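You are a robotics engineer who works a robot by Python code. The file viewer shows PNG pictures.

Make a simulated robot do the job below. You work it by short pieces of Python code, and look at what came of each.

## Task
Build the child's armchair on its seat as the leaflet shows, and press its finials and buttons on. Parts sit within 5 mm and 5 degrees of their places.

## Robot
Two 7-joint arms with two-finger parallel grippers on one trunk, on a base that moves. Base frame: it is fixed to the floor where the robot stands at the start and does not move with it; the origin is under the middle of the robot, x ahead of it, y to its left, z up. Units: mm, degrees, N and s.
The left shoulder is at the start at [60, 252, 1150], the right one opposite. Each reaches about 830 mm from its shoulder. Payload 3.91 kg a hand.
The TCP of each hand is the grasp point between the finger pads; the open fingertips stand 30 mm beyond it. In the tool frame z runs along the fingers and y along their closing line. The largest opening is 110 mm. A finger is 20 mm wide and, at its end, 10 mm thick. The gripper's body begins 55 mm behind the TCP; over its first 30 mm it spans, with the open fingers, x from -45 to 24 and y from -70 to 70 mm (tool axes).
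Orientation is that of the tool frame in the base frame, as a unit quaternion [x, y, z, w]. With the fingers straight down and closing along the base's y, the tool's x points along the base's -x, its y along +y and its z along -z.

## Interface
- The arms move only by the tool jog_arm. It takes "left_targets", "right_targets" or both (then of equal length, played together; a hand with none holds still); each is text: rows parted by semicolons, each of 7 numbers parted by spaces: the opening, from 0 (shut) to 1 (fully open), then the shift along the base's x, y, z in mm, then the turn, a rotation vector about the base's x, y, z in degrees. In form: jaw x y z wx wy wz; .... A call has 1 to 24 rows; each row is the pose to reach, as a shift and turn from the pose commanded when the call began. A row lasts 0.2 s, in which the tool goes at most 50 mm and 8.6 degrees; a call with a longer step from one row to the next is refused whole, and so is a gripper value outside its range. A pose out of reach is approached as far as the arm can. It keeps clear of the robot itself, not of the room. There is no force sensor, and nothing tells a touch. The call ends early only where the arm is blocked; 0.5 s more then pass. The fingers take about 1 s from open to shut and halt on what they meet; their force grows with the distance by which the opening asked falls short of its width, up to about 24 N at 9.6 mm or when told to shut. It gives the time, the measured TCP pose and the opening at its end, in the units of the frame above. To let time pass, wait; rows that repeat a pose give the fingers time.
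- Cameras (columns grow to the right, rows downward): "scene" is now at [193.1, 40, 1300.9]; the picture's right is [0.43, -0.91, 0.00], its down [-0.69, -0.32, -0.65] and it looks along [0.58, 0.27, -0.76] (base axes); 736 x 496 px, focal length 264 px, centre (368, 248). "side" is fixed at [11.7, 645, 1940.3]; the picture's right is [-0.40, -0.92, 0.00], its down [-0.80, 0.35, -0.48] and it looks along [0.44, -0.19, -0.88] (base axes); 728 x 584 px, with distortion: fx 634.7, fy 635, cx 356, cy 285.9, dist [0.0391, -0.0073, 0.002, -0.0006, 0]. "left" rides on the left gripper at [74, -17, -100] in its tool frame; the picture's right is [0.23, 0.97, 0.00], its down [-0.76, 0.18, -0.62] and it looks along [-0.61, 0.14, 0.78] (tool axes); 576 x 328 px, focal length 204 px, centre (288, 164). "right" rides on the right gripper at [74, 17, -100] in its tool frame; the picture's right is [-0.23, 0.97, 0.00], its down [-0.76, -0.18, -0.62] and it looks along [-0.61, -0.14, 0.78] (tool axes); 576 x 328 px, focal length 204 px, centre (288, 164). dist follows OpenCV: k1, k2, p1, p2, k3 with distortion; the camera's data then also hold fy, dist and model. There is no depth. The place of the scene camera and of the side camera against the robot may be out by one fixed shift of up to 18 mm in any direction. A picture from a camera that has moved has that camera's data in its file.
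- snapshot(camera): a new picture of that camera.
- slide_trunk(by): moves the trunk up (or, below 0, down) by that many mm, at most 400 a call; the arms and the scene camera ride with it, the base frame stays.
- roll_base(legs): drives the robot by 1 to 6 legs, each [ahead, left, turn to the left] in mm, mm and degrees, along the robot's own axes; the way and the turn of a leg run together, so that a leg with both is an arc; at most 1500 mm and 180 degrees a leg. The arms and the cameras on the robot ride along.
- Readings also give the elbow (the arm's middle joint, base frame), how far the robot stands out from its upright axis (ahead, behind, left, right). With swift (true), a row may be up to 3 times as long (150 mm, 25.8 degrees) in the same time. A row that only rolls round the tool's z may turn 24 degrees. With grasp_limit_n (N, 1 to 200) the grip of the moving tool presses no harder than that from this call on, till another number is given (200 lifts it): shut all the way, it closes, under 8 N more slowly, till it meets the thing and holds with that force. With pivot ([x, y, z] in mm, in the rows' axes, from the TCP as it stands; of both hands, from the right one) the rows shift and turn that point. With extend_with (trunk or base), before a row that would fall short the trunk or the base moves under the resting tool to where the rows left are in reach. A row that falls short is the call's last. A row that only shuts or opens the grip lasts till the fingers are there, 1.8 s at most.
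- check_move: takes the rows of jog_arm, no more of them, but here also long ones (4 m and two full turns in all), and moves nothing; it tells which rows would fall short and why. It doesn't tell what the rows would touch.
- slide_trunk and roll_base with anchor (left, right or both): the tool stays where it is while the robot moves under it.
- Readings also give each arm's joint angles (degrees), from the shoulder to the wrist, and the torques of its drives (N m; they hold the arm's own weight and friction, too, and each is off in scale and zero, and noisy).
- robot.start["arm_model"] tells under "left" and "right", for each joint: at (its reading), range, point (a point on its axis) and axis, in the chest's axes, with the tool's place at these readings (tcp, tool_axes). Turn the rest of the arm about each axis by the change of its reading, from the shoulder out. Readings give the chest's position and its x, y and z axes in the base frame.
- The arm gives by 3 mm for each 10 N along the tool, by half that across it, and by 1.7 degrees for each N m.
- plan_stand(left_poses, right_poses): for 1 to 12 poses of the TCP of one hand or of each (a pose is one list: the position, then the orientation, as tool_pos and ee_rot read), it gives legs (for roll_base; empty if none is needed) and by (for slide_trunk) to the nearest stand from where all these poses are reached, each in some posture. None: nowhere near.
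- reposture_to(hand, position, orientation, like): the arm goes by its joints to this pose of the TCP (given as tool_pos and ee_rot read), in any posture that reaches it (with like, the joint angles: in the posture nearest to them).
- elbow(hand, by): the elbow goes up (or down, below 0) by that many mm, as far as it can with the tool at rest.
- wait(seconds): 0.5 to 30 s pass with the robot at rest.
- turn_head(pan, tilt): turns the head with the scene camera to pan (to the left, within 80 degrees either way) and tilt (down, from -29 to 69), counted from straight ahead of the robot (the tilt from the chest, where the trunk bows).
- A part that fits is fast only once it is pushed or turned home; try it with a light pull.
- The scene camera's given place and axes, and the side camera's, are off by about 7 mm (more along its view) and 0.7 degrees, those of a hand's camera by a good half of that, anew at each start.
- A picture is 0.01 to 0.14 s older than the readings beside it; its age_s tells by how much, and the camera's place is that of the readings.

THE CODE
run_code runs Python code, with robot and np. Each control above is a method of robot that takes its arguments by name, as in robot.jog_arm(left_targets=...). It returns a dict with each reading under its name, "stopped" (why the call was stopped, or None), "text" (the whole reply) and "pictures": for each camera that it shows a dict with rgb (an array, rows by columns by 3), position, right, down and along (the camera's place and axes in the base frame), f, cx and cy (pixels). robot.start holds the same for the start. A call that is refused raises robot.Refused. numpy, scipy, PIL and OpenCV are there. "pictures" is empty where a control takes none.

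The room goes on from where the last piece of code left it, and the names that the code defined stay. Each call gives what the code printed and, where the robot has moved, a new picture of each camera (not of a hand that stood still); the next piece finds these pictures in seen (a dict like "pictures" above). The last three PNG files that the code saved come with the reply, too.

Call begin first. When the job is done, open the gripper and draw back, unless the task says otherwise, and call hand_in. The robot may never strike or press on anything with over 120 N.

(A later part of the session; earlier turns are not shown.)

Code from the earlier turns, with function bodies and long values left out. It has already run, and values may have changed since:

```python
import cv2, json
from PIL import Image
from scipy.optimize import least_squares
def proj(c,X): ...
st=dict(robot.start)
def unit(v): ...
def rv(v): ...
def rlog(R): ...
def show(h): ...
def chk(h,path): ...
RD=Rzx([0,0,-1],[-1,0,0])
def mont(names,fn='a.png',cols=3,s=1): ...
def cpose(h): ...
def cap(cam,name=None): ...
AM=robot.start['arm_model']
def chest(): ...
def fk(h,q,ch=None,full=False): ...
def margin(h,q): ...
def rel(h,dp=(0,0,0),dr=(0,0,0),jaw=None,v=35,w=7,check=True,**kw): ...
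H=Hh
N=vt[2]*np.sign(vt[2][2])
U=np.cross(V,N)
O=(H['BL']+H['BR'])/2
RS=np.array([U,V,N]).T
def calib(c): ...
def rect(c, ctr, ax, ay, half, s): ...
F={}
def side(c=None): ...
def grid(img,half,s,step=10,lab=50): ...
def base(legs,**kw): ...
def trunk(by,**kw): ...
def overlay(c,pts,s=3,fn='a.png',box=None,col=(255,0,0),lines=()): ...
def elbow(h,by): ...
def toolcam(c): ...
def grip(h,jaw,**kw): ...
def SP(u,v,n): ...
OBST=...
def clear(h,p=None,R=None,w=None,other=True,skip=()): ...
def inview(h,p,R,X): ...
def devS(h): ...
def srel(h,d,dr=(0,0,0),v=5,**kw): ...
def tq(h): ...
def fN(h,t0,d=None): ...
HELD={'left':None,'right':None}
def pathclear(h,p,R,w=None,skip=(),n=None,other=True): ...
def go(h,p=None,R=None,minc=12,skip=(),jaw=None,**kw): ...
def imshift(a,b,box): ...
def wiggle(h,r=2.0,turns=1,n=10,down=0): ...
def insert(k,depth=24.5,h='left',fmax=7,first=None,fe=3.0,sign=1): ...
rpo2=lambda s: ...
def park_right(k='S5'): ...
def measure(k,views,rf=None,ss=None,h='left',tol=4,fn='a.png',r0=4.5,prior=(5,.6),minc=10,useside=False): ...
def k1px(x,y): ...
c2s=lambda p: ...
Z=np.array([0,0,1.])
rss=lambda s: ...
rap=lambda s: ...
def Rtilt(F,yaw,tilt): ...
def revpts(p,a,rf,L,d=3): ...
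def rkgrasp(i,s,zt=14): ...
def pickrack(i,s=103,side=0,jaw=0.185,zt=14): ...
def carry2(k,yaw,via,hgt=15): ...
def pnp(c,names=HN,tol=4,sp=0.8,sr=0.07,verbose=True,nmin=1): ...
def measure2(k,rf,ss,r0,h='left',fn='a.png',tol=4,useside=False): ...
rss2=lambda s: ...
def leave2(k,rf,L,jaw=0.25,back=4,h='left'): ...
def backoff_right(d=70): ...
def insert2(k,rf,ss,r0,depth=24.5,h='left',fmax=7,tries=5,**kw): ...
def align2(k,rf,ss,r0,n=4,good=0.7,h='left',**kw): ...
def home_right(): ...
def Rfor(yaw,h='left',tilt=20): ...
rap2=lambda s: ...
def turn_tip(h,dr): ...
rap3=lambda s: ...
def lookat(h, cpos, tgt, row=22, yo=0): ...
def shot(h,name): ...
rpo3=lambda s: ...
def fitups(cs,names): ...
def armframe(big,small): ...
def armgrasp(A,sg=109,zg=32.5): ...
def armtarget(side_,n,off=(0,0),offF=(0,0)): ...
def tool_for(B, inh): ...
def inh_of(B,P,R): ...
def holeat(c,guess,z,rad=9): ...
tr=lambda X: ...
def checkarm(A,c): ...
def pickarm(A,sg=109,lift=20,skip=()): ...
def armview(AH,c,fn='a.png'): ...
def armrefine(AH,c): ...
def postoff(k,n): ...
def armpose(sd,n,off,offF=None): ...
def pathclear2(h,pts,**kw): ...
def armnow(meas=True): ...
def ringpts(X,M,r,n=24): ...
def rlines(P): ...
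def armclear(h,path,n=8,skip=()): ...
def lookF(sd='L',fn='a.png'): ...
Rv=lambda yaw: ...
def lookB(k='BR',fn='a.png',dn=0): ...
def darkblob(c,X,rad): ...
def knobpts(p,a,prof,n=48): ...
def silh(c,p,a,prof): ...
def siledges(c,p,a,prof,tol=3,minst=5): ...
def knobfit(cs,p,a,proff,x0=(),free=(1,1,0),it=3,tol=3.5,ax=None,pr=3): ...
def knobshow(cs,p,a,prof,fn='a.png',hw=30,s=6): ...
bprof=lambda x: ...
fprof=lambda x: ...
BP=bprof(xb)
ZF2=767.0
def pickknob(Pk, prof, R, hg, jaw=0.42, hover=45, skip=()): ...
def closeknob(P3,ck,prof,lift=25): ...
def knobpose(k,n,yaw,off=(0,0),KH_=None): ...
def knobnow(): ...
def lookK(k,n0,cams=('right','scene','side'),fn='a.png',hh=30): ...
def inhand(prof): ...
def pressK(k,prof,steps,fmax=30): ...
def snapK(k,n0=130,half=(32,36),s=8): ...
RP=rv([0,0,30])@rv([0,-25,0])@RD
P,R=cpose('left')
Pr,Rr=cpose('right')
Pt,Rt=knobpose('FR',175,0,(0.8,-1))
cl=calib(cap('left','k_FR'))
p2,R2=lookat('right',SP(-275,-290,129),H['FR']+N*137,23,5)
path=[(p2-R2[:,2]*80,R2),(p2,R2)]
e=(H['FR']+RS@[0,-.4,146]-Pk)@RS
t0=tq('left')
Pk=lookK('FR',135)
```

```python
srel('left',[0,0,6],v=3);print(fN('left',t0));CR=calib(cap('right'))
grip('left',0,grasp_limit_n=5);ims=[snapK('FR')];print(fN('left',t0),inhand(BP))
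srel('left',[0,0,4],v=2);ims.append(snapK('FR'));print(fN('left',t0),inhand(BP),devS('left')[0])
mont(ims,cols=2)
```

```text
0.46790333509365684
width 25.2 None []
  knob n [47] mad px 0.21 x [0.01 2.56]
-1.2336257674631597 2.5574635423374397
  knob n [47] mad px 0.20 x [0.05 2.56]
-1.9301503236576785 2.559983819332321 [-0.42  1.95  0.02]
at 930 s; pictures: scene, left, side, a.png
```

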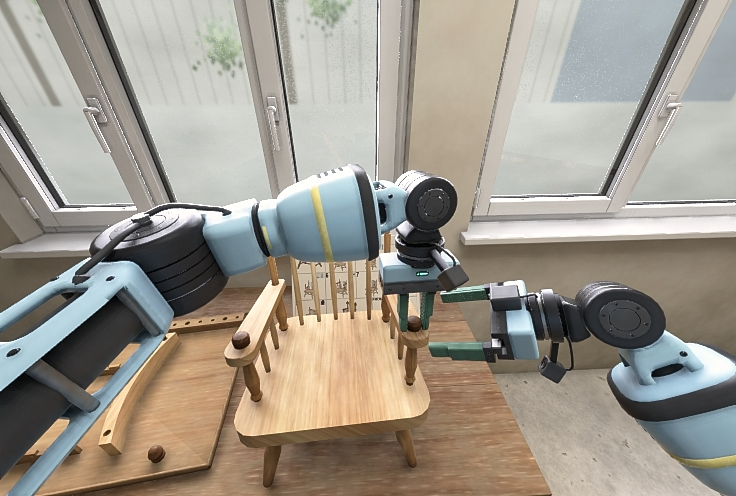

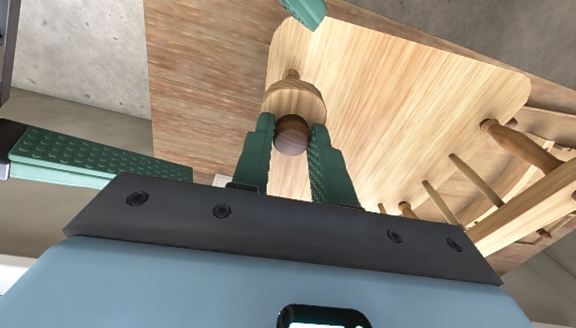

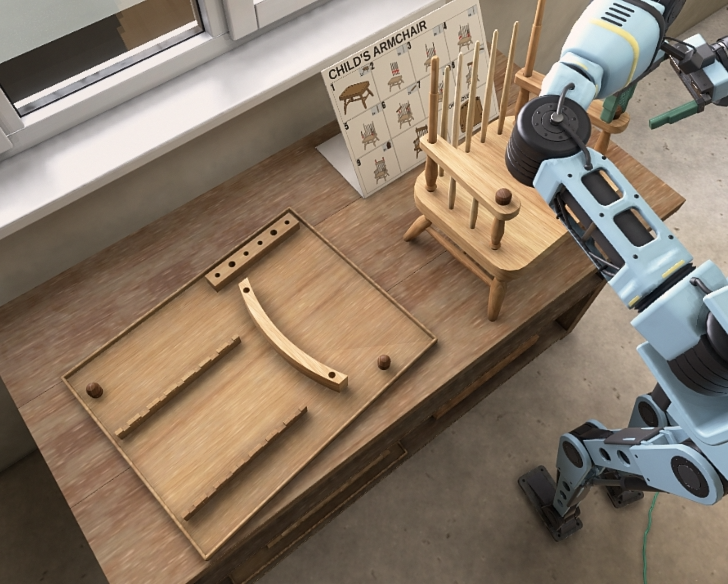

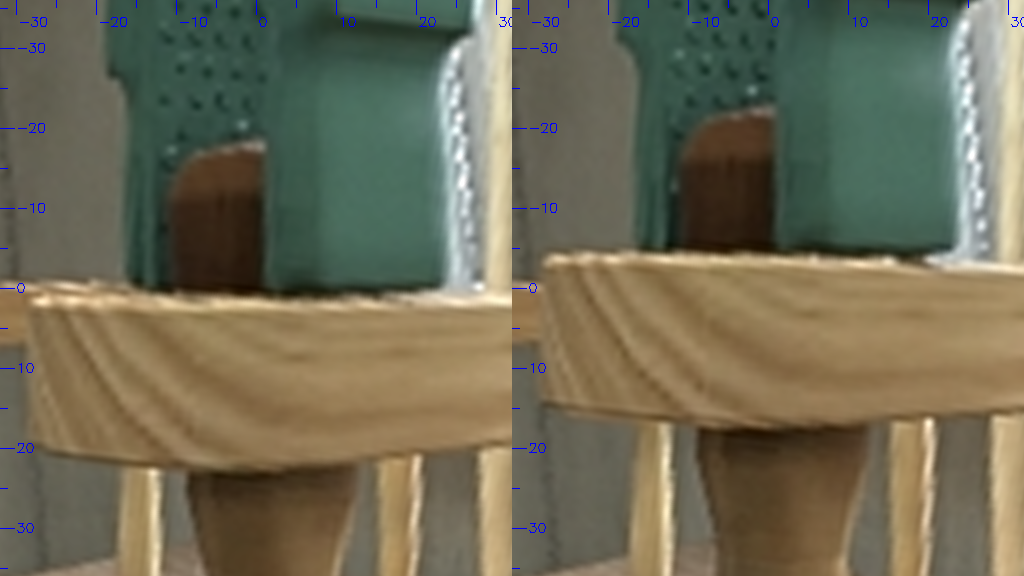

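```python
srel('left',[0,0,-4.5],v=2);grip('left',0,grasp_limit_n=200)
srel('left',[0,0,-4],v=2);print(fN('left',t0));ims.append(snapK('FR'))
srel('left',[0,0,3],v=3);grip('left',0.4);HELD['left']=None;srel('left',[0,0,55],v=10);ims.append(snapK('FR'));mont([ims[0],ims[2],ims[3]],cols=3)
OBST['bR']=knobpts(H['FR']+N*128,N,BP,12)
Pr,Rr=cpose('right');print(go('right',Pr-Rr[:,2]*80,Rr))
print(Cnear if 'Cnear' in globals() else [k for k in F])
```

```text
width 24.7 None []
10.198939704438635
width 43.7 None []
{'left': 45, 'AR': 52, 'bR': 69}
['A1big', 'A1small', 'A2small', 'A2big', 'Cnear', 'Cfar', 'tip1', 'tipP1', 'tip2', 'tip3', 'tip4', 'tipP2', 'tip5', 'trayFL']
at 936 s; pictures: scene, right, left, side, a.png
```

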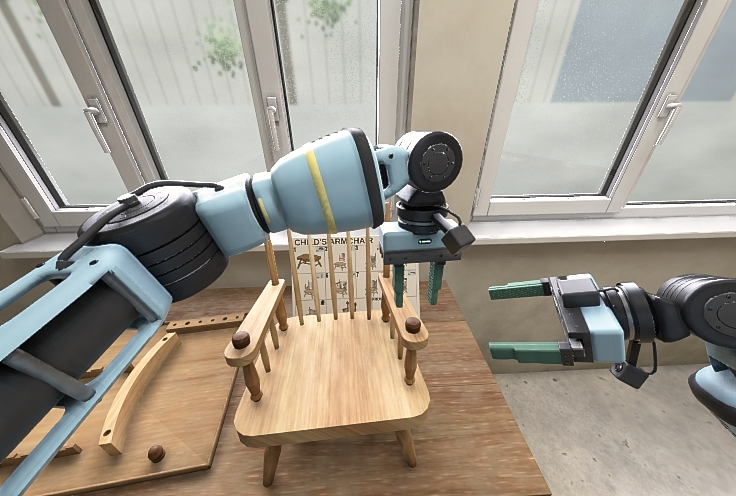

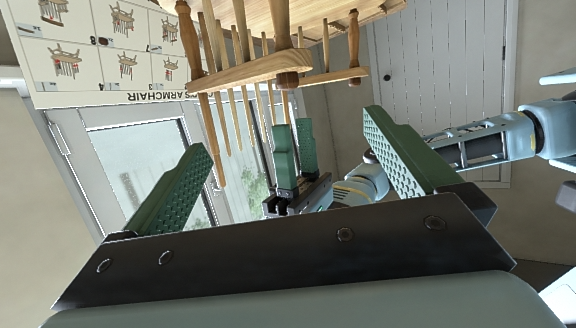

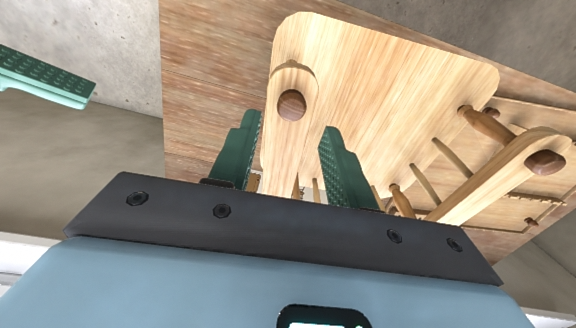

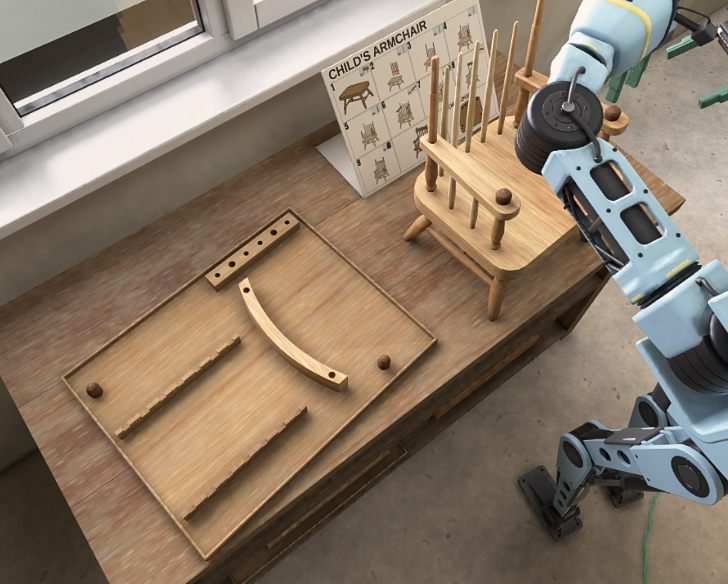

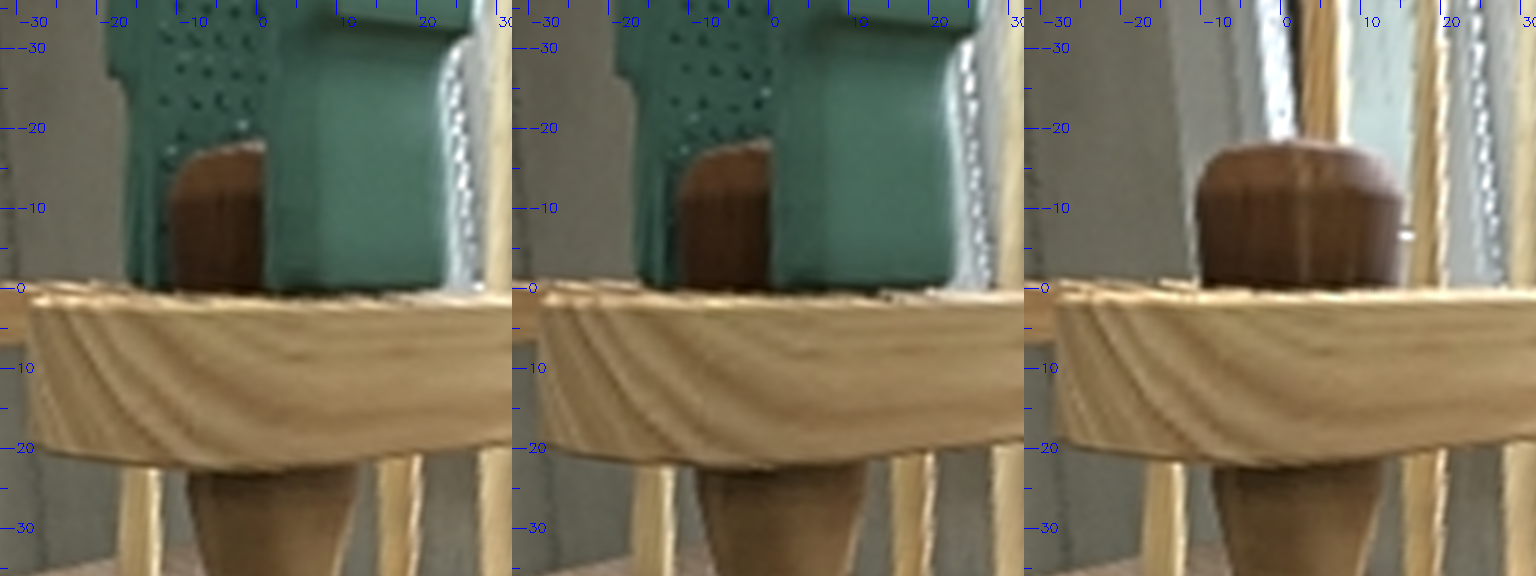

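```python
print(F['Cnear'],F['Cfar'])
def crestgrasp(C,th,cam,hg=49,ug=23,vg=0):
    # C=(origin,axes[bulge,left,up]); wrist toward +left; cam=+1 camera on the wrist (lower) side, -1 on the upper side
    o,M=C;t=np.radians(th);zt=-M[:,1]*np.sin(t)-M[:,2]*np.cos(t);xt=cam*(M[:,1]*np.cos(t)-M[:,2]*np.sin(t))
    return o+M@[ug,vg,hg],np.array([xt,np.cross(zt,xt),zt]).T
def chestat(x,y,hd,lvl='hi'):
    d,z,b={'hi':(-3,1249,11),'mid':(30,1197,21),'lo':(45,1150,26)}[lvl];Rz=rv([0,0,hd]);return np.array([x,y,z])+Rz@[d,0,0],Rz@rv([0,b,0])
def bestq(h,p,R,ch,q0s):
    rg=np.array(AM[h]['range']);best=None
    for q0 in q0s:
        def f(q):
            a,b=fk(h,q,ch);m=np.minimum(q-rg[:,0],rg[:,1]-q);return np.r_[a-p,3*rlog(b@R.T),0.03*np.maximum(0,30-m),0.002*(q-q0)]
        s=least_squares(f,np.array(q0,float),bounds=(rg[:,0],rg[:,1]));e=np.linalg.norm(s.fun[:6]);sc=margin(h,s.x)-5*e
        if best is None or sc>best[0]: best=(sc,s.x,e)
    return best[1].round(),round(best[2],1),round(margin(h,best[1]))
for th,cam in((20,1),(28,1),(35,-1),(45,-1)):
    for bx,by in((130,-20),(160,-60),(180,-130)):
        out=[]
        for n in(312,236):
            p,R=crestgrasp((SP(3,0,n),RS),th,cam);out.append(bestq('left',p,R,chestat(bx,by,0),[[115,15,-85,60,90,-100,q7] for q7 in(-20,150,-150)]))
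        print(th,cam,(bx,by),out)
```

```text
(array([423.79, 519.52, 816.81]), [0.39, 0.21, 0.45]) (array([658.05, 607.24, 815.69]), [0.35, 0.03, 0.33])
20 1 (130, -20) [(array([ 122.,    0.,  -98.,   11.,  123., -103.,  -55.]), np.float64(4.6), 9), (array([ 122.,   13., -111.,   41.,  134.,  -86.,  -46.]), np.float64(0.0), 29)]
20 1 (160, -60) [(array([ 130.,   17., -111.,   42.,  136.,  -94.,  -47.]), np.float64(0.0), 21), (array([ 122.,   25., -104.,   58.,  126.,  -85.,  -40.]), np.float64(0.0), 30)]
20 1 (180, -130) [(array([ 133.,   28., -115.,   51.,  137.,  -93.,  -49.]), np.float64(0.0), 22), (array([ 126.,   35., -108.,   65.,  128.,  -85.,  -44.]), np.float64(0.0), 30)]
28 1 (130, -20) [(array([ 124.,    9., -104.,   27.,  135.,  -93.,  -50.]), np.float64(0.0), 22), (array([114.,  20., -89.,  49., 119., -85., -40.]), np.float64(0.0), 30)]
28 1 (160, -60) [(array([ 128.,   23., -104.,   49.,  135.,  -88.,  -44.]), np.float64(0.0), 27), (array([113.,  31., -86.,  63., 117., -85., -36.]), np.float64(0.0), 30)]
28 1 (180, -130) [(array([ 130.,   33., -107.,   56.,  136.,  -89.,  -47.]), np.float64(0.0), 26), (array([117.,  40., -92.,  68., 122., -85., -41.]), np.float64(0.0), 30)]
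35 -1 (130, -20) [(array([123.,  17., -98.,  38., 134., -86., 134.]), np.float64(0.0), 29), (array([113.,  24., -88.,  54., 122., -79., 140.]), np.float64(0.0), 32)]
35 -1 (160, -60) [(array([122.,  28., -93.,  54., 130., -85., 139.]), np.float64(0.0), 30), (array([117.,  34., -95.,  66., 127., -76., 140.]), np.float64(0.0), 32)]
35 -1 (180, -130) [(array([ 126.,   37., -100.,   59.,  134.,  -86.,  134.]), np.float64(0.0), 29), (array([118.,  43., -96.,  71., 128., -78., 136.]), np.float64(0.0), 36)]
45 -1 (130, -20) [(array([116.,  24., -83.,  48., 127., -80., 138.]), np.float64(0.0), 34), (array([112.,  30., -91.,  60., 130., -69., 137.]), np.float64(0.0), 34)]
45 -1 (160, -60) [(array([120.,  34., -90.,  61., 133., -77., 138.]), np.float64(0.0), 31), (array([116.,  39., -96.,  71., 134., -66., 136.]), np.float64(0.0), 30)]
45 -1 (180, -130) [(array([120.,  43., -90.,  64., 134., -81., 135.]), np.float64(0.0), 30), (array([ 98.,  45., -64.,  74., 115., -82., 140.]), np.float64(0.0), 32)]
at 936 s; pictures: none, as the robot has not moved
```

```python
print(go('right',[440,-555,1150],RP));print(go('left',[550,-40,1200],Rv(17)))
P,R=cpose('left');print(pathclear('left',P+[-70,400,0],R));Pr,Rr=cpose('right');print(pathclear('right',Pr+[-70,400,0],Rr))
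base([[-65,400,-1]]);print(go('left',[520,540,1080],Rv(20),jaw=0.6));trunk(-50)
def crestframe(near,far):
    ax=unit((near-far)*[1,1,0]);o=(near+far)/2;o[2]=ZF2;return o,np.array([np.cross(ax,Z),ax,Z]).T
CT=crestframe(F['Cnear'][0],F['Cfar'][0]);print(CT)
views=[]
for p_,R_ in(([520,570,960],Rv(20)),([600,600,930],Rv(20)),([470,550,910],rv([0,0,20])@rv([0,-5,0])@RD)):
    print(go('left',p_,R_));c=calib(cap('left'));views.append(c)
    print([ (k,proj(c,F[k][0]).round(),None if holeat(c,F[k][0],816.2,11) is None else (holeat(c,F[k][0],816.2,11)-F[k][0]).round(1)) for k in('Cnear','Cfar') if 8<proj(c,F[k][0])[1]<190])
mont([c['rgb'] for c in views],cols=2)
```

```text
{}
{'bR': 44, 'FR': 47, 'AR': 62}
{'bL': 67, 'FL': 69, 'bR': 76}
{}
None [] [39.9, 286.8, -0.6] [36.5, 286.0, 1247.6] [493.0, 280.0, 412.0, 642.0]
{}
None [] [67.8, 286.8, 1196.7] [[0.9335, -0.0095, -0.3584], [0.0101, 0.9999, -0.0001], [0.3584, -0.0036, 0.9336]] [-447.0, 67.0]
(array([540.92, 563.38, 767.  ]), array([[-0.35, -0.94,  0.  ],
       [ 0.94, -0.35,  0.  ],
       [ 0.  ,  0.  ,  1.  ]]))
{}
[('Cfar', array([260., 174.]), array([-1.6, -0.6,  0.5]))]
{'crest': 85}
[('Cfar', array([269., 133.]), array([0.9, 0.4, 0.5]))]
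{'crest': 66}
[('Cnear', array([297.,  19.]), None)]
at 951 s; pictures: scene, right, left, side, a.png
```

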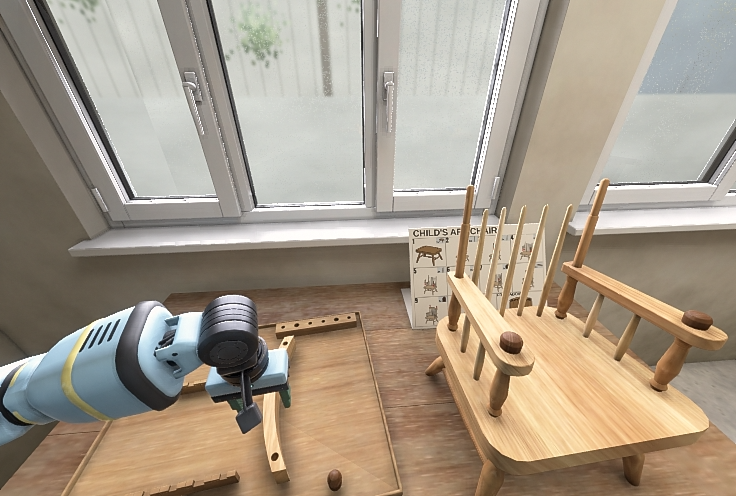

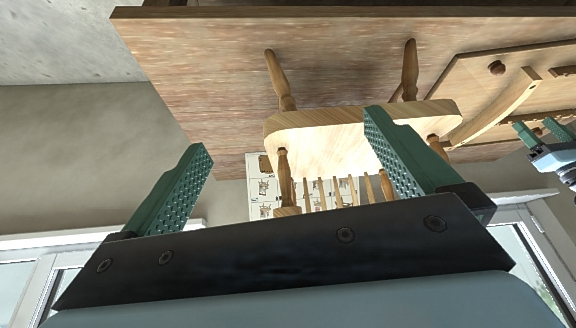

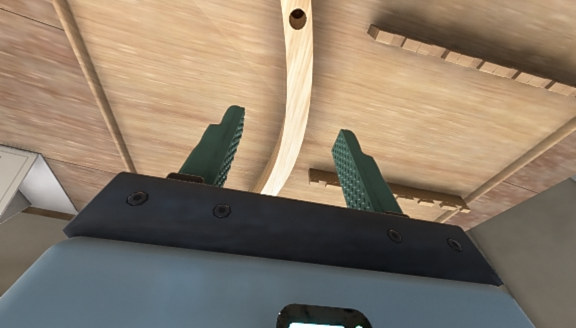

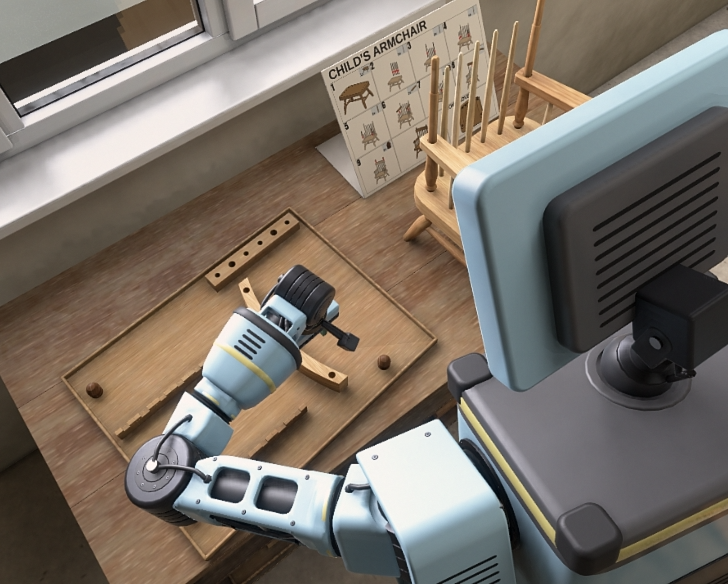

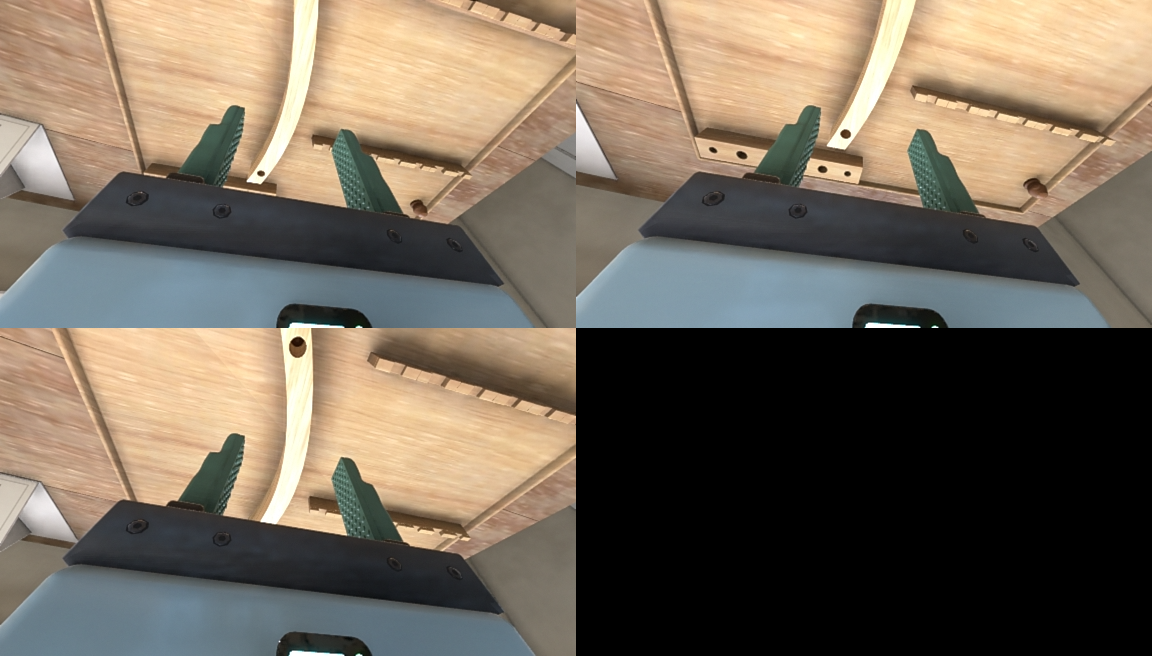

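```python
RC=351.2;HC=49.2
def cpt(a,dr,h): return np.array([(RC+dr)*np.cos(a)-(RC-23),(RC+dr)*np.sin(a),h])
AE=np.arcsin(144/RC)
CRP=np.array([cpt(a,dr,h) for a in np.linspace(-AE,AE,60) for dr,h in [(d,h) for d in(-11,11) for h in np.linspace(0,HC,10)]+[(d,h) for d in(-4,4) for h in(0,HC)]])
def crestlines(C,hs=(HC,),holes=True):
    o,M=C;L=[]
    for h in hs:
        P=[o+M@cpt(a,-11,h) for a in np.linspace(-AE,AE,24)]+[o+M@cpt(a,11,h) for a in np.linspace(AE,-AE,24)];L+=rlines(P)
        if holes:
            for v in(-125,125): L+=rlines(ringpts(o+M@[0,v,h],M,6.5,16))
    return L
g,Rg=crestgrasp(CT,24,1,hg=42,vg=4.5);print(g,Rg)
crestpts=OBST.pop('crest');OBST['crest']=CRP@CT[1].T+CT[0]
print(go('left',g+Z*100,Rg));print(go('left',g+Z*55,Rg,v=15));c=calib(cap('left'));print(c['P']-g,rlog(c['R']@Rg.T))
im1=overlay(c,[],4,None,(210,0,370,210),lines=crestlines(CT));im2=overlay(views[2],[],4,None,(210,0,370,210),lines=crestlines(CT));mont([im1,im2],cols=2)
```

```text
[528.64 583.34 809.  ] [[-0.86 -0.35  0.38]
 [-0.32  0.94  0.14]
 [-0.41  0.   -0.91]]
{'crest': 64}
{'crest': 27}
[-0.94 -0.39 55.04] [-0.05 -0.    0.3 ]
at 953 s; pictures: scene, left, side, a.png
```

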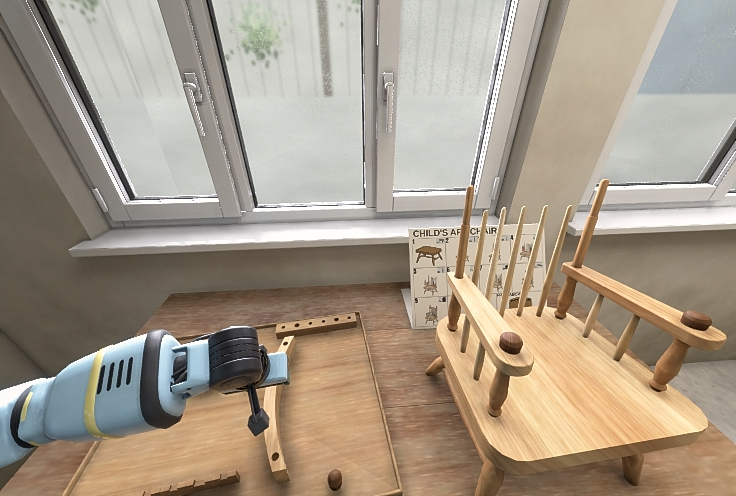

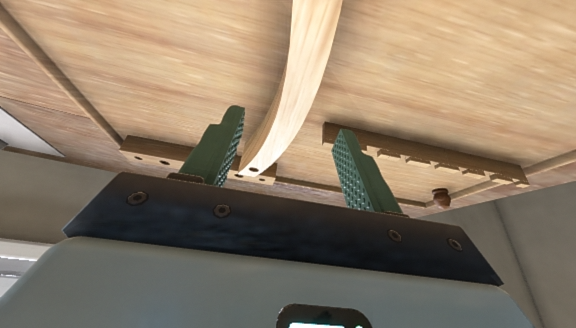

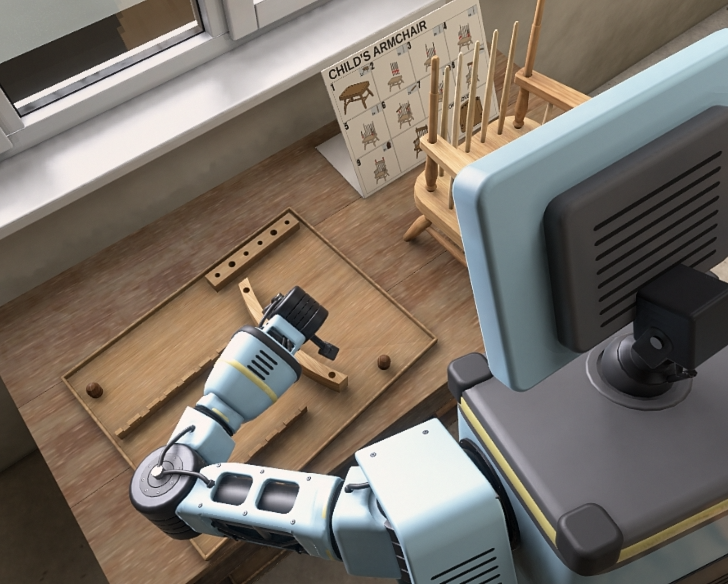

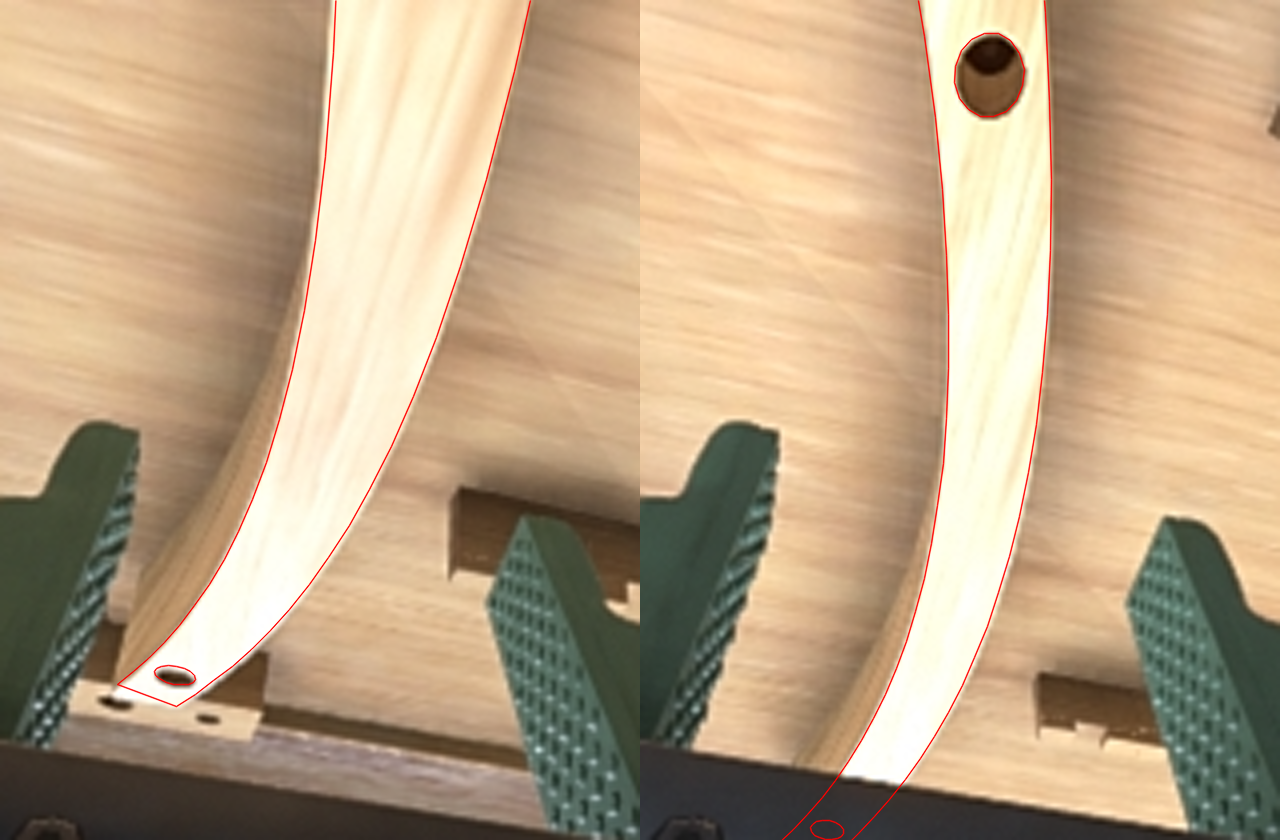

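```python
grip('left',0.45);t0=tq('left');print(go('left',g+Z*20+[.7,.3,0],rv([0,0,-.2])@Rg,v=8,minc=8));print(fN('left',t0,Z))
print(go('left',g+[.7,.3,0],None,v=6,minc=8));c1=calib(cap('left'));print(c1['P']-g,rlog(c1['R']@Rg.T),fN('left',t0,Z))
grip('left',0);c2=calib(cap('left'));CH=inh_of(CT,(c1['P']+c2['P'])/2,c2['R']);print(CH)
rel('left',[0,0,20],v=5);c3=calib(cap('left'));print(st['left_width'],fN('left',t0,Z))
ims=[overlay(toolcam(cc),[],3,None,(200,0,380,210),lines=crestlines(CH)) for cc in(c1,c2,c3)];mont(ims,cols=3)
OBST.pop('crest');HELD['left']=CRP@CH[1].T+CH[0]
```

```text
width 49.5 None []
{'crest': 13}
0.09426372068522337
{'crest': 13, 'fin1': 96}
[ 0.71 -0.67 -1.02] [-0.17  0.12  0.16] 0.1718069132604046
width 23.4 None []
(array([ 12.9 , -22.11,  39.15]), array([[-0.  ,  0.91, -0.4 ],
       [ 1.  ,  0.  , -0.  ],
       [-0.  , -0.4 , -0.91]]))
23.4 -2.5429048822914604
at 958 s; pictures: scene, left, side, a.png
```

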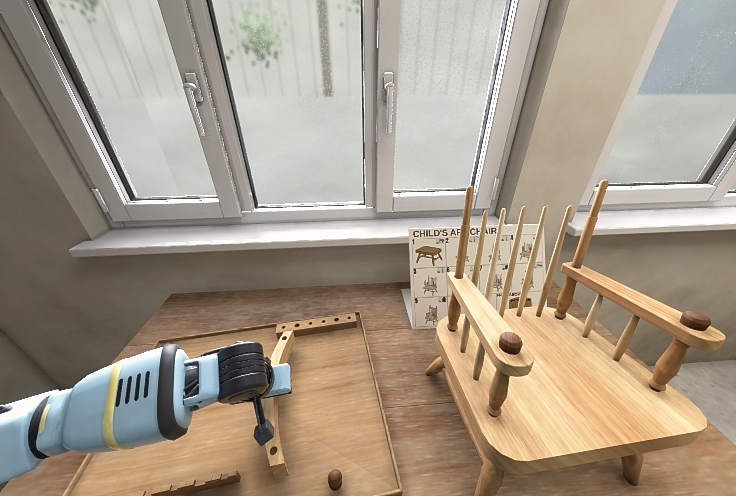

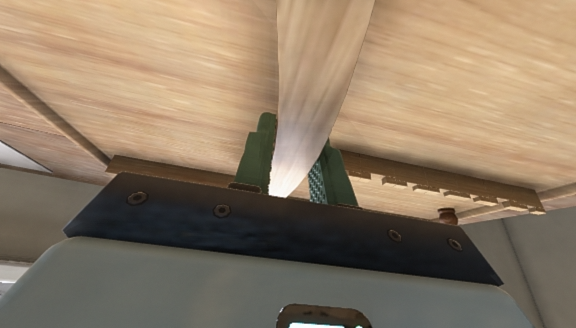

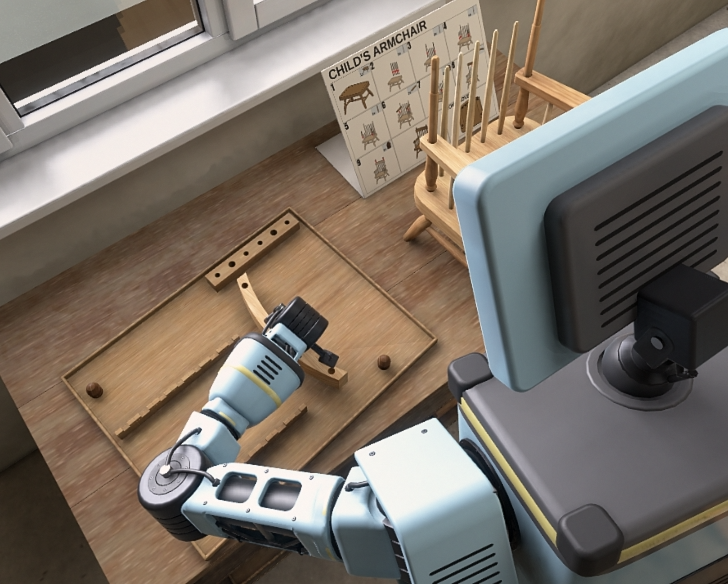

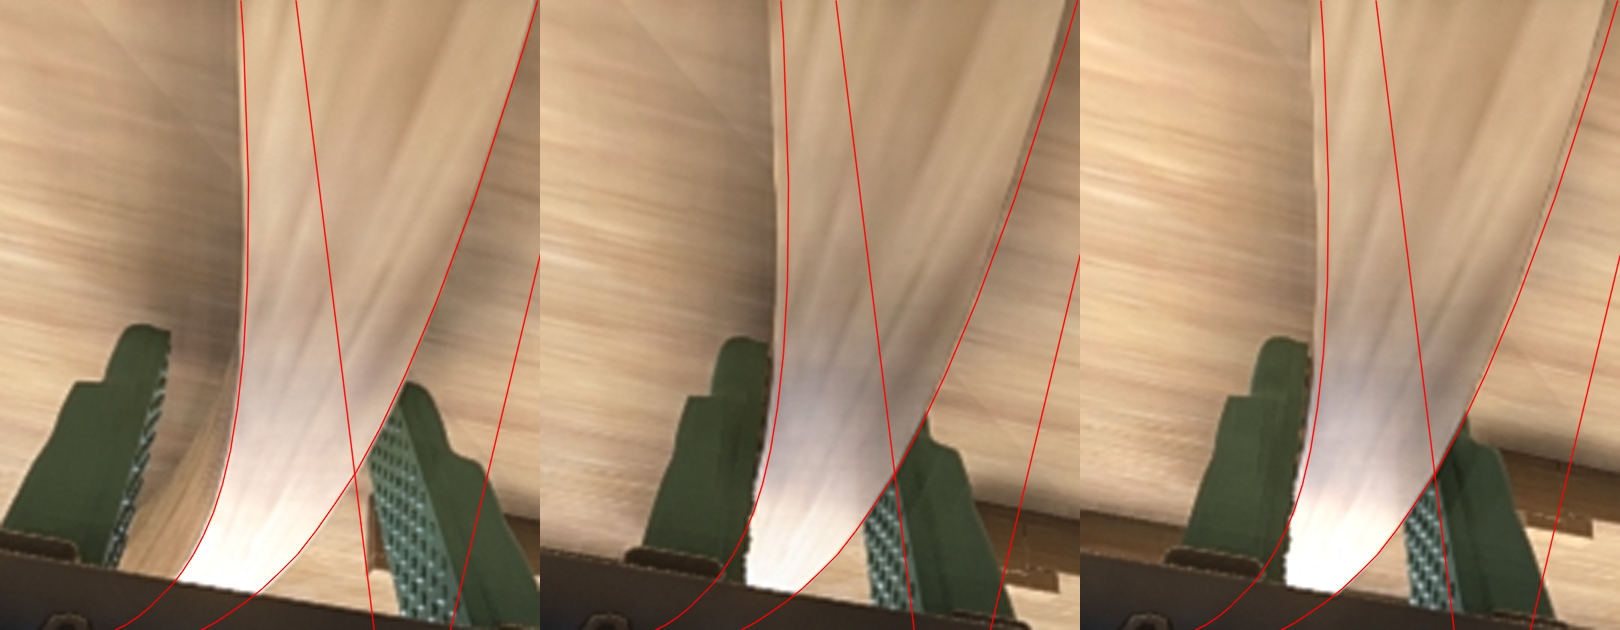

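```python
CH=(CH[0]+[0,-0.8,0],CH[1]);HELD['left']=CRP@CH[1].T+CH[0]
def crestpose(n,off=(0,0),yaw=0): return tool_for((SP(off[0],off[1],n),rv(N*yaw)@RS),CH)
Pt,Rt=crestpose(318,(3,1));print(Pt,Rt[:,2])
P,R=cpose('left')
pth=[(P+[0,0,90],R),([520,560,1000],rv([0,0,-45])@R),([510,520,1100],Rt)]
print(pathclear2('left',pth));armclear('left',pth)
for p_,R_ in pth: go('left',p_,R_,v=25,w=5)
trunk(50);show('left')
pth=[([500,470,1300],Rt)];armclear('left',pth);chk('left',pth)
```

```text
[ 751.68  113.64 1293.89] [ 0.03 -0.41 -0.91]
[{'fin1': 78}, {}, {}]
[ 78.  57. -68. 118.  48. -87.  78.] err 0.0 margin 26 {'fin1': 195, 'seat': 284, 'AL': 294}
[ 86.  64. -64. 122.  71. -78.  31.] err 0.0 margin 22 {'fin1': 274, 'AL': 299, 'bL': 309}
[ 97.  55. -57. 107. 103. -93. -18.] err 0.0 margin 22 {'AL': 346, 'BL': 350, 'bL': 353}
None [] [37.4, 287.9, 1248.1] [[0.9803, -0.01, -0.1974], [0.0101, 0.9999, -0.0001], [0.1974, -0.0019, 0.9803]] [-497.0, 17.0]
left p [ 510.8  520.9 1147.2] z [ 0.02 -0.42 -0.91] x [-0.31  0.86 -0.4 ] w 23.4 q [77.2, 45.9, -41.8, 100.2, 93.6, -102.5, -21.0] el [294.3, 761.2, 1163.2]
[  98.   34.  -42.   91.  101. -115.   -8.] err 0.0 margin 0 {'BL': 356, 'AL': 401, 'bL': 406}
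every row is in reach
at 965 s; pictures: scene, right, left, side
```

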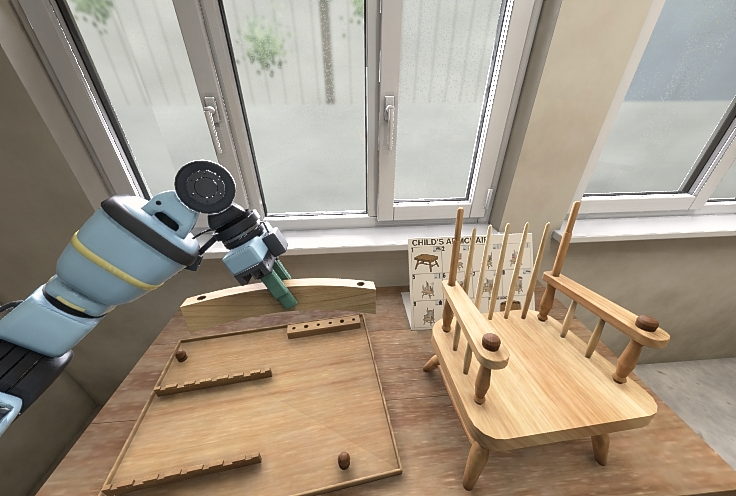

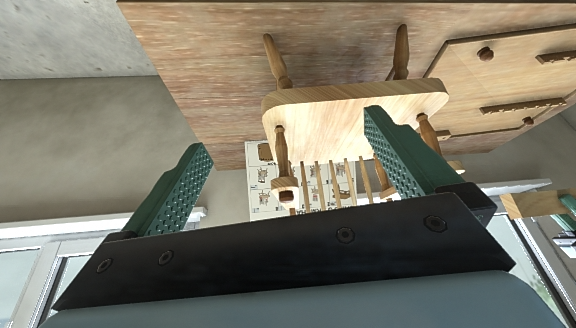

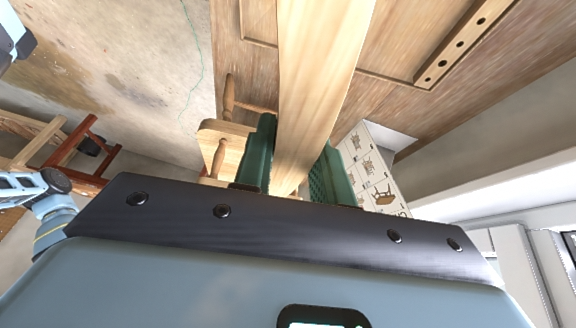

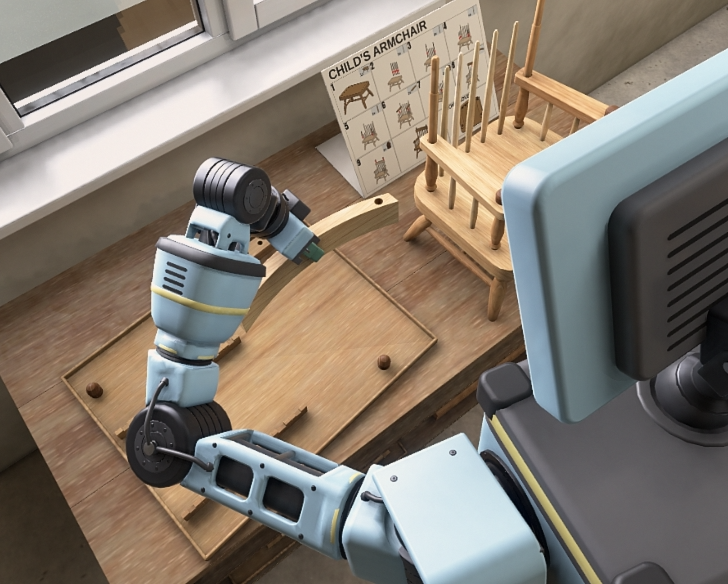

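```python
elbow('left',120);show('left')
print(go('left',[500,470,1310],Rt,v=25));show('left')
P,R=cpose('left');print(pathclear('left',P+[120,-345,0],R));Pr,Rr=cpose('right');print(pathclear('right',Pr+[120,-345,0],Rr))
base([[0,-150,0],[120,-195,0]]);show('left')
Pt,Rt=crestpose(330,(3,1));print(pathclear('left',Pt,Rt));armclear('left',[(Pt,Rt),(Pt-N*94,Rt)]);chk('left',[(Pt,Rt),(Pt-N*94,Rt)])
```

```text
None [] [269.4, 795.6, 1287.4] (array([-0.2, -2.6,  2. ]), array([ 0.07,  0.09, -0.02]))
left p [ 510.6  518.3 1149.2] z [ 0.02 -0.42 -0.91] x [-0.31  0.86 -0.4 ] w 23.4 q [113.1, 55.5, -93.1, 99.8, 114.5, -77.1, -27.4] el [269.4, 795.6, 1287.4]
{}
left p [ 499.5  467.3 1310.5] z [ 0.03 -0.41 -0.91] x [-0.31  0.86 -0.4 ] w 23.4 q [128.6, 44.1, -86.9, 89.7, 124.2, -91.0, -18.1] el [293.3, 748.3, 1362.9]
{'BL': 80}
{}
None [] [147.1, -57.5, -0.8] [149.9, -56.5, 1247.8] [518.0, 280.0, 532.0, 636.0]
left p [ 611.1  121.2 1310.2] z [ 0.03 -0.41 -0.91] x [-0.31  0.86 -0.4 ] w 23.4 q [128.5, 44.2, -86.9, 89.8, 124.2, -91.0, -18.1] el [404.8, 401.5, 1364.1]
{'BL': 25, 'BR': 25, 'S5': 73}
[124.  20. -90.  41. 120. -99. -43.] err 0.0 margin 16 {'BL': 130, 'S1': 186, 'S2': 202}
[116.  29. -91.  61. 118. -86. -37.] err 0.0 margin 18 {'BL': 62, 'S1': 118, 'S2': 130}
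every row is in reach
at 973 s; pictures: scene, right, left, side
```

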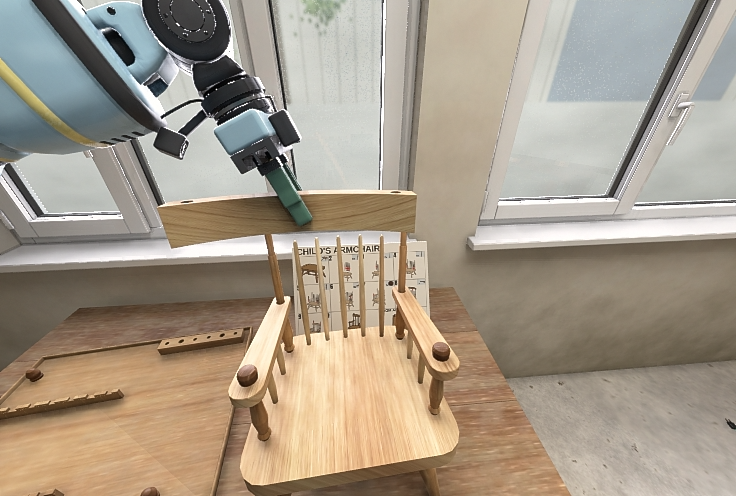

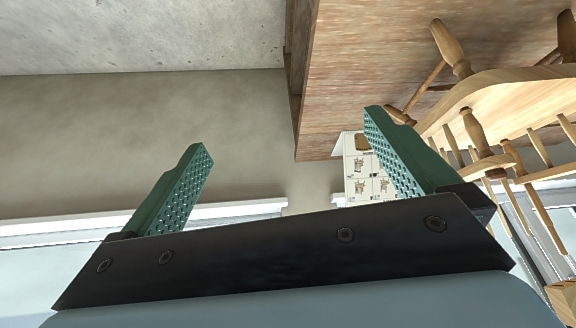

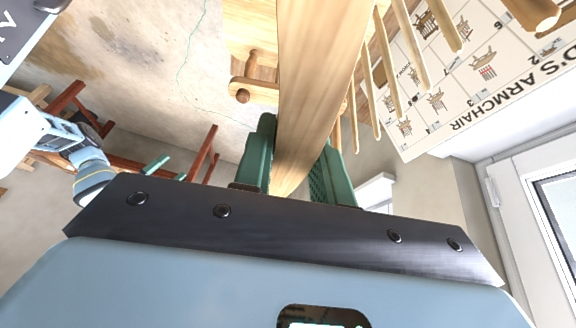

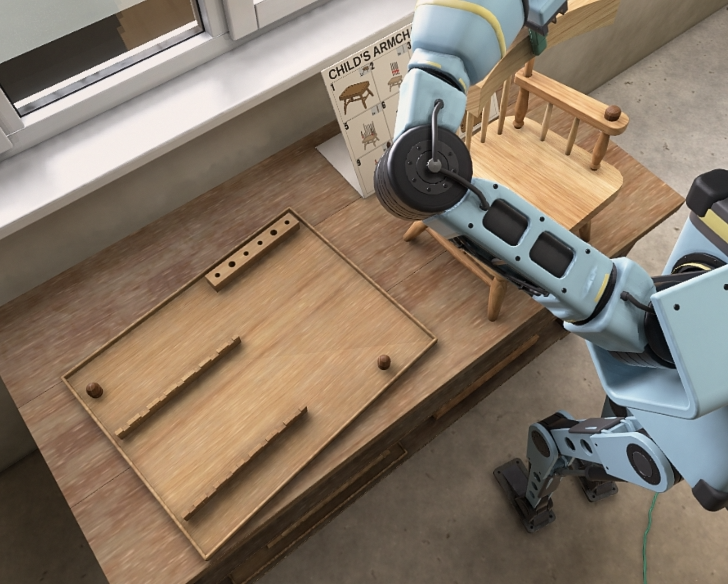

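```python
print(go('left',Pt,Rt,v=15));show('left');print(devS('left'))
def crestnow():
    cl=calib(cap('left'));return cl['P']+cl['R']@CH[0],cl['R']@CH[1]
def crestrep():
    C=crestnow();print('L',(C[0]+C[1]@[0,125,0]-H['BL'])@RS,'R',(C[0]+C[1]@[0,-125,0]-H['BR'])@RS,'rot',rlog(C[1]@RS.T)@RS);return C
C=crestrep()
for cp in [(-190,-30,215),(-210,-40,215),(-190,-70,220)]:
    for row in (12,18):
        p2,R2=lookat('right',SP(*cp),SP(10,0,300),row,5)
        print(cp,row,clear('right',p2,R2),[inview('right',p2,R2,H[k]+N*305).tolist() for k in('BL','S3','BR')],bestq('right',p2,R2,chest(),[st['right_joint angles']]))
```

```text
{'BL': 25, 'BR': 25, 'S5': 73}
left p [ 752.5  116.2 1307.4] z [ 0.03 -0.41 -0.91] x [-0.31  0.86 -0.4 ] w 23.4 q [123.7, 19.8, -88.0, 39.7, 118.5, -99.8, -43.2] el [474.7, 274.3, 1364.0]
(array([0.11, 2.21, 1.59]), array([ 0.18, -0.05, -0.08]))
L [  3.83   3.34 331.54] R [  3.14   2.79 331.08] rot [ 0.11 -0.04 -0.15]
(-190, -30, 215) 12 {'BR': 70, 'AR': 73, 'bR': 78, 'S5': 82} [[406.0, 35.0], [279.0, 67.0], [159.0, 118.0]] (array([ 69.,   6., -61., 116., -12., -65.,  55.]), np.float64(0.0), 28)
(-190, -30, 215) 18 {'BR': 64, 'S5': 70, 'AR': 75, 'bR': 79} [[406.0, 63.0], [284.0, 91.0], [167.0, 138.0]] (array([ 72.,   6., -62., 114.,  -5., -69.,  55.]), np.float64(0.0), 29)
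(-210, -40, 215) 12 {'AR': 70, 'bR': 75, 'FR': 81, 'BR': 82} [[393.0, 38.0], [279.0, 67.0], [168.0, 114.0]] (array([ 66.,   6., -58., 120.,  -8., -67.,  49.]), np.float64(0.0), 24)
(-210, -40, 215) 18 {'AR': 72, 'BR': 76, 'bR': 76, 'FR': 81} [[394.0, 65.0], [284.0, 92.0], [176.0, 134.0]] (array([ 69.,   6., -58., 118.,  -2., -71.,  49.]), np.float64(0.0), 26)
(-190, -70, 220) 12 {'bR': 49, 'FR': 53, 'AR': 54, 'BR': 55} [[388.0, 34.0], [277.0, 68.0], [160.0, 125.0]] (array([ 61.,   6., -47., 117.,   7., -54.,  34.]), np.float64(0.0), 27)
(-190, -70, 220) 18 {'BR': 49, 'bR': 51, 'FR': 55, 'AR': 58} [[388.0, 62.0], [282.0, 92.0], [168.0, 144.0]] (array([ 64.,   6., -48., 115.,  11., -60.,  33.]), np.float64(0.0), 29)
at 975 s; pictures: scene, left, side
```

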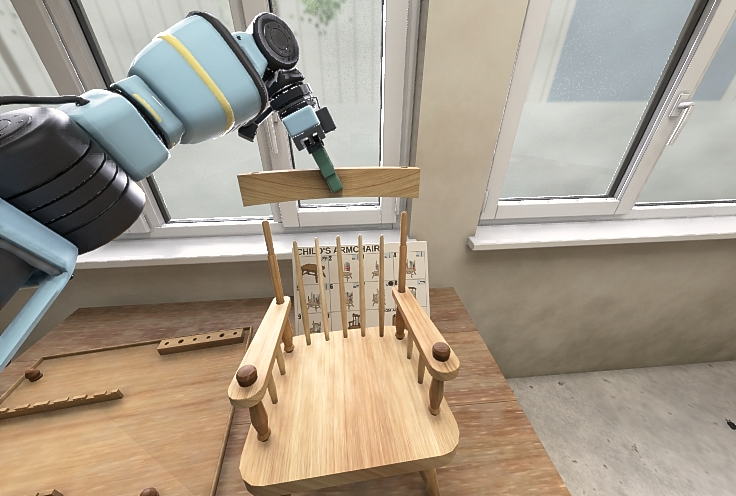

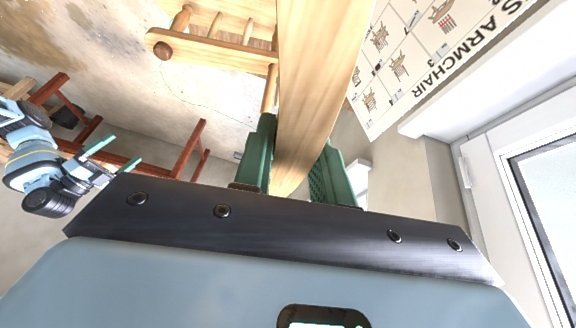

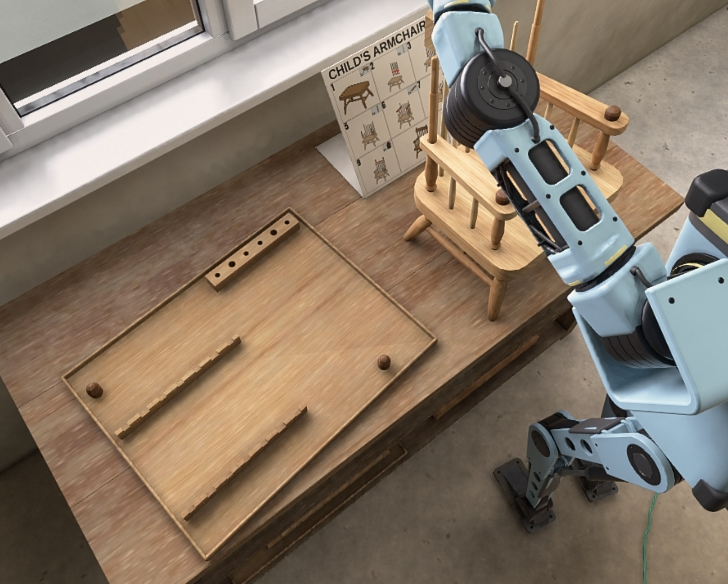

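```python
srel('left',[-0.3,-2,-18],v=5)
p2,R2=lookat('right',SP(-170,-230,225),SP(10,-30,295),16,3)
path=[(p2-R2[:,2]*90,R2),(p2,R2)]
print(pathclear2('right',path));armclear('right',path)
for p_,R_ in path: go('right',p_,R_,minc=20)
def lookC(fn='a.png',names=('BL','BR'),dn=0,cams=('right','scene'),half=(20,28),s=9,cols=None):
    C=crestrep();n=(C[0]-O)@N;ims=[];cs={}
    for nm in cams:
        cc=calib(cap(nm)) if nm in('left','right') else side() if nm=='side' else cap('scene');cs[nm]=cc
        for k in names:
            X=H[k]+N*(n+dn)+U*3;vw=X-cc['position'];L=unit(np.cross(vw,N));print(nm,k,'L',(L@RS)[:2],int(np.linalg.norm(vw)))
            if nm=='scene': X=X+L*15+N*9
            ims.append(grid(rect(cc,X,L,-N,half,s),half,s,5,10))
    mont(ims,fn,cols or len(ims));return C,cs
C,cs=lookC()
Image.fromarray(cv2.rotate(cs['right']['rgb'],cv2.ROTATE_180)[130:328,130:450]).resize((1440,891),Image.BICUBIC).save('b.png')
```

```text
[{}, {'leftheld': 43, 'BR': 61, 'bR': 79}]
[ 55.  26. -15. 112.  85. -62. -21.] err 0.0 margin 16 {'AR': 212, 'bR': 227, 'FR': 233}
[ 60.  16. -24. 104.  76. -58. -20.] err 0.0 margin 33 {'AR': 142, 'bR': 154, 'FR': 160}
L [  3.77   0.66 313.77] R [  3.26   0.11 313.52] rot [ 0.06 -0.07 -0.1 ]
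right BL L [ 0.9  -0.44] 402
right BR L [ 0.52 -0.86] 219
scene BL L [ 0.27 -0.96] 507
scene BR L [-0.24 -0.97] 503
at 981 s; pictures: scene, right, left, side, a.png, b.png
```

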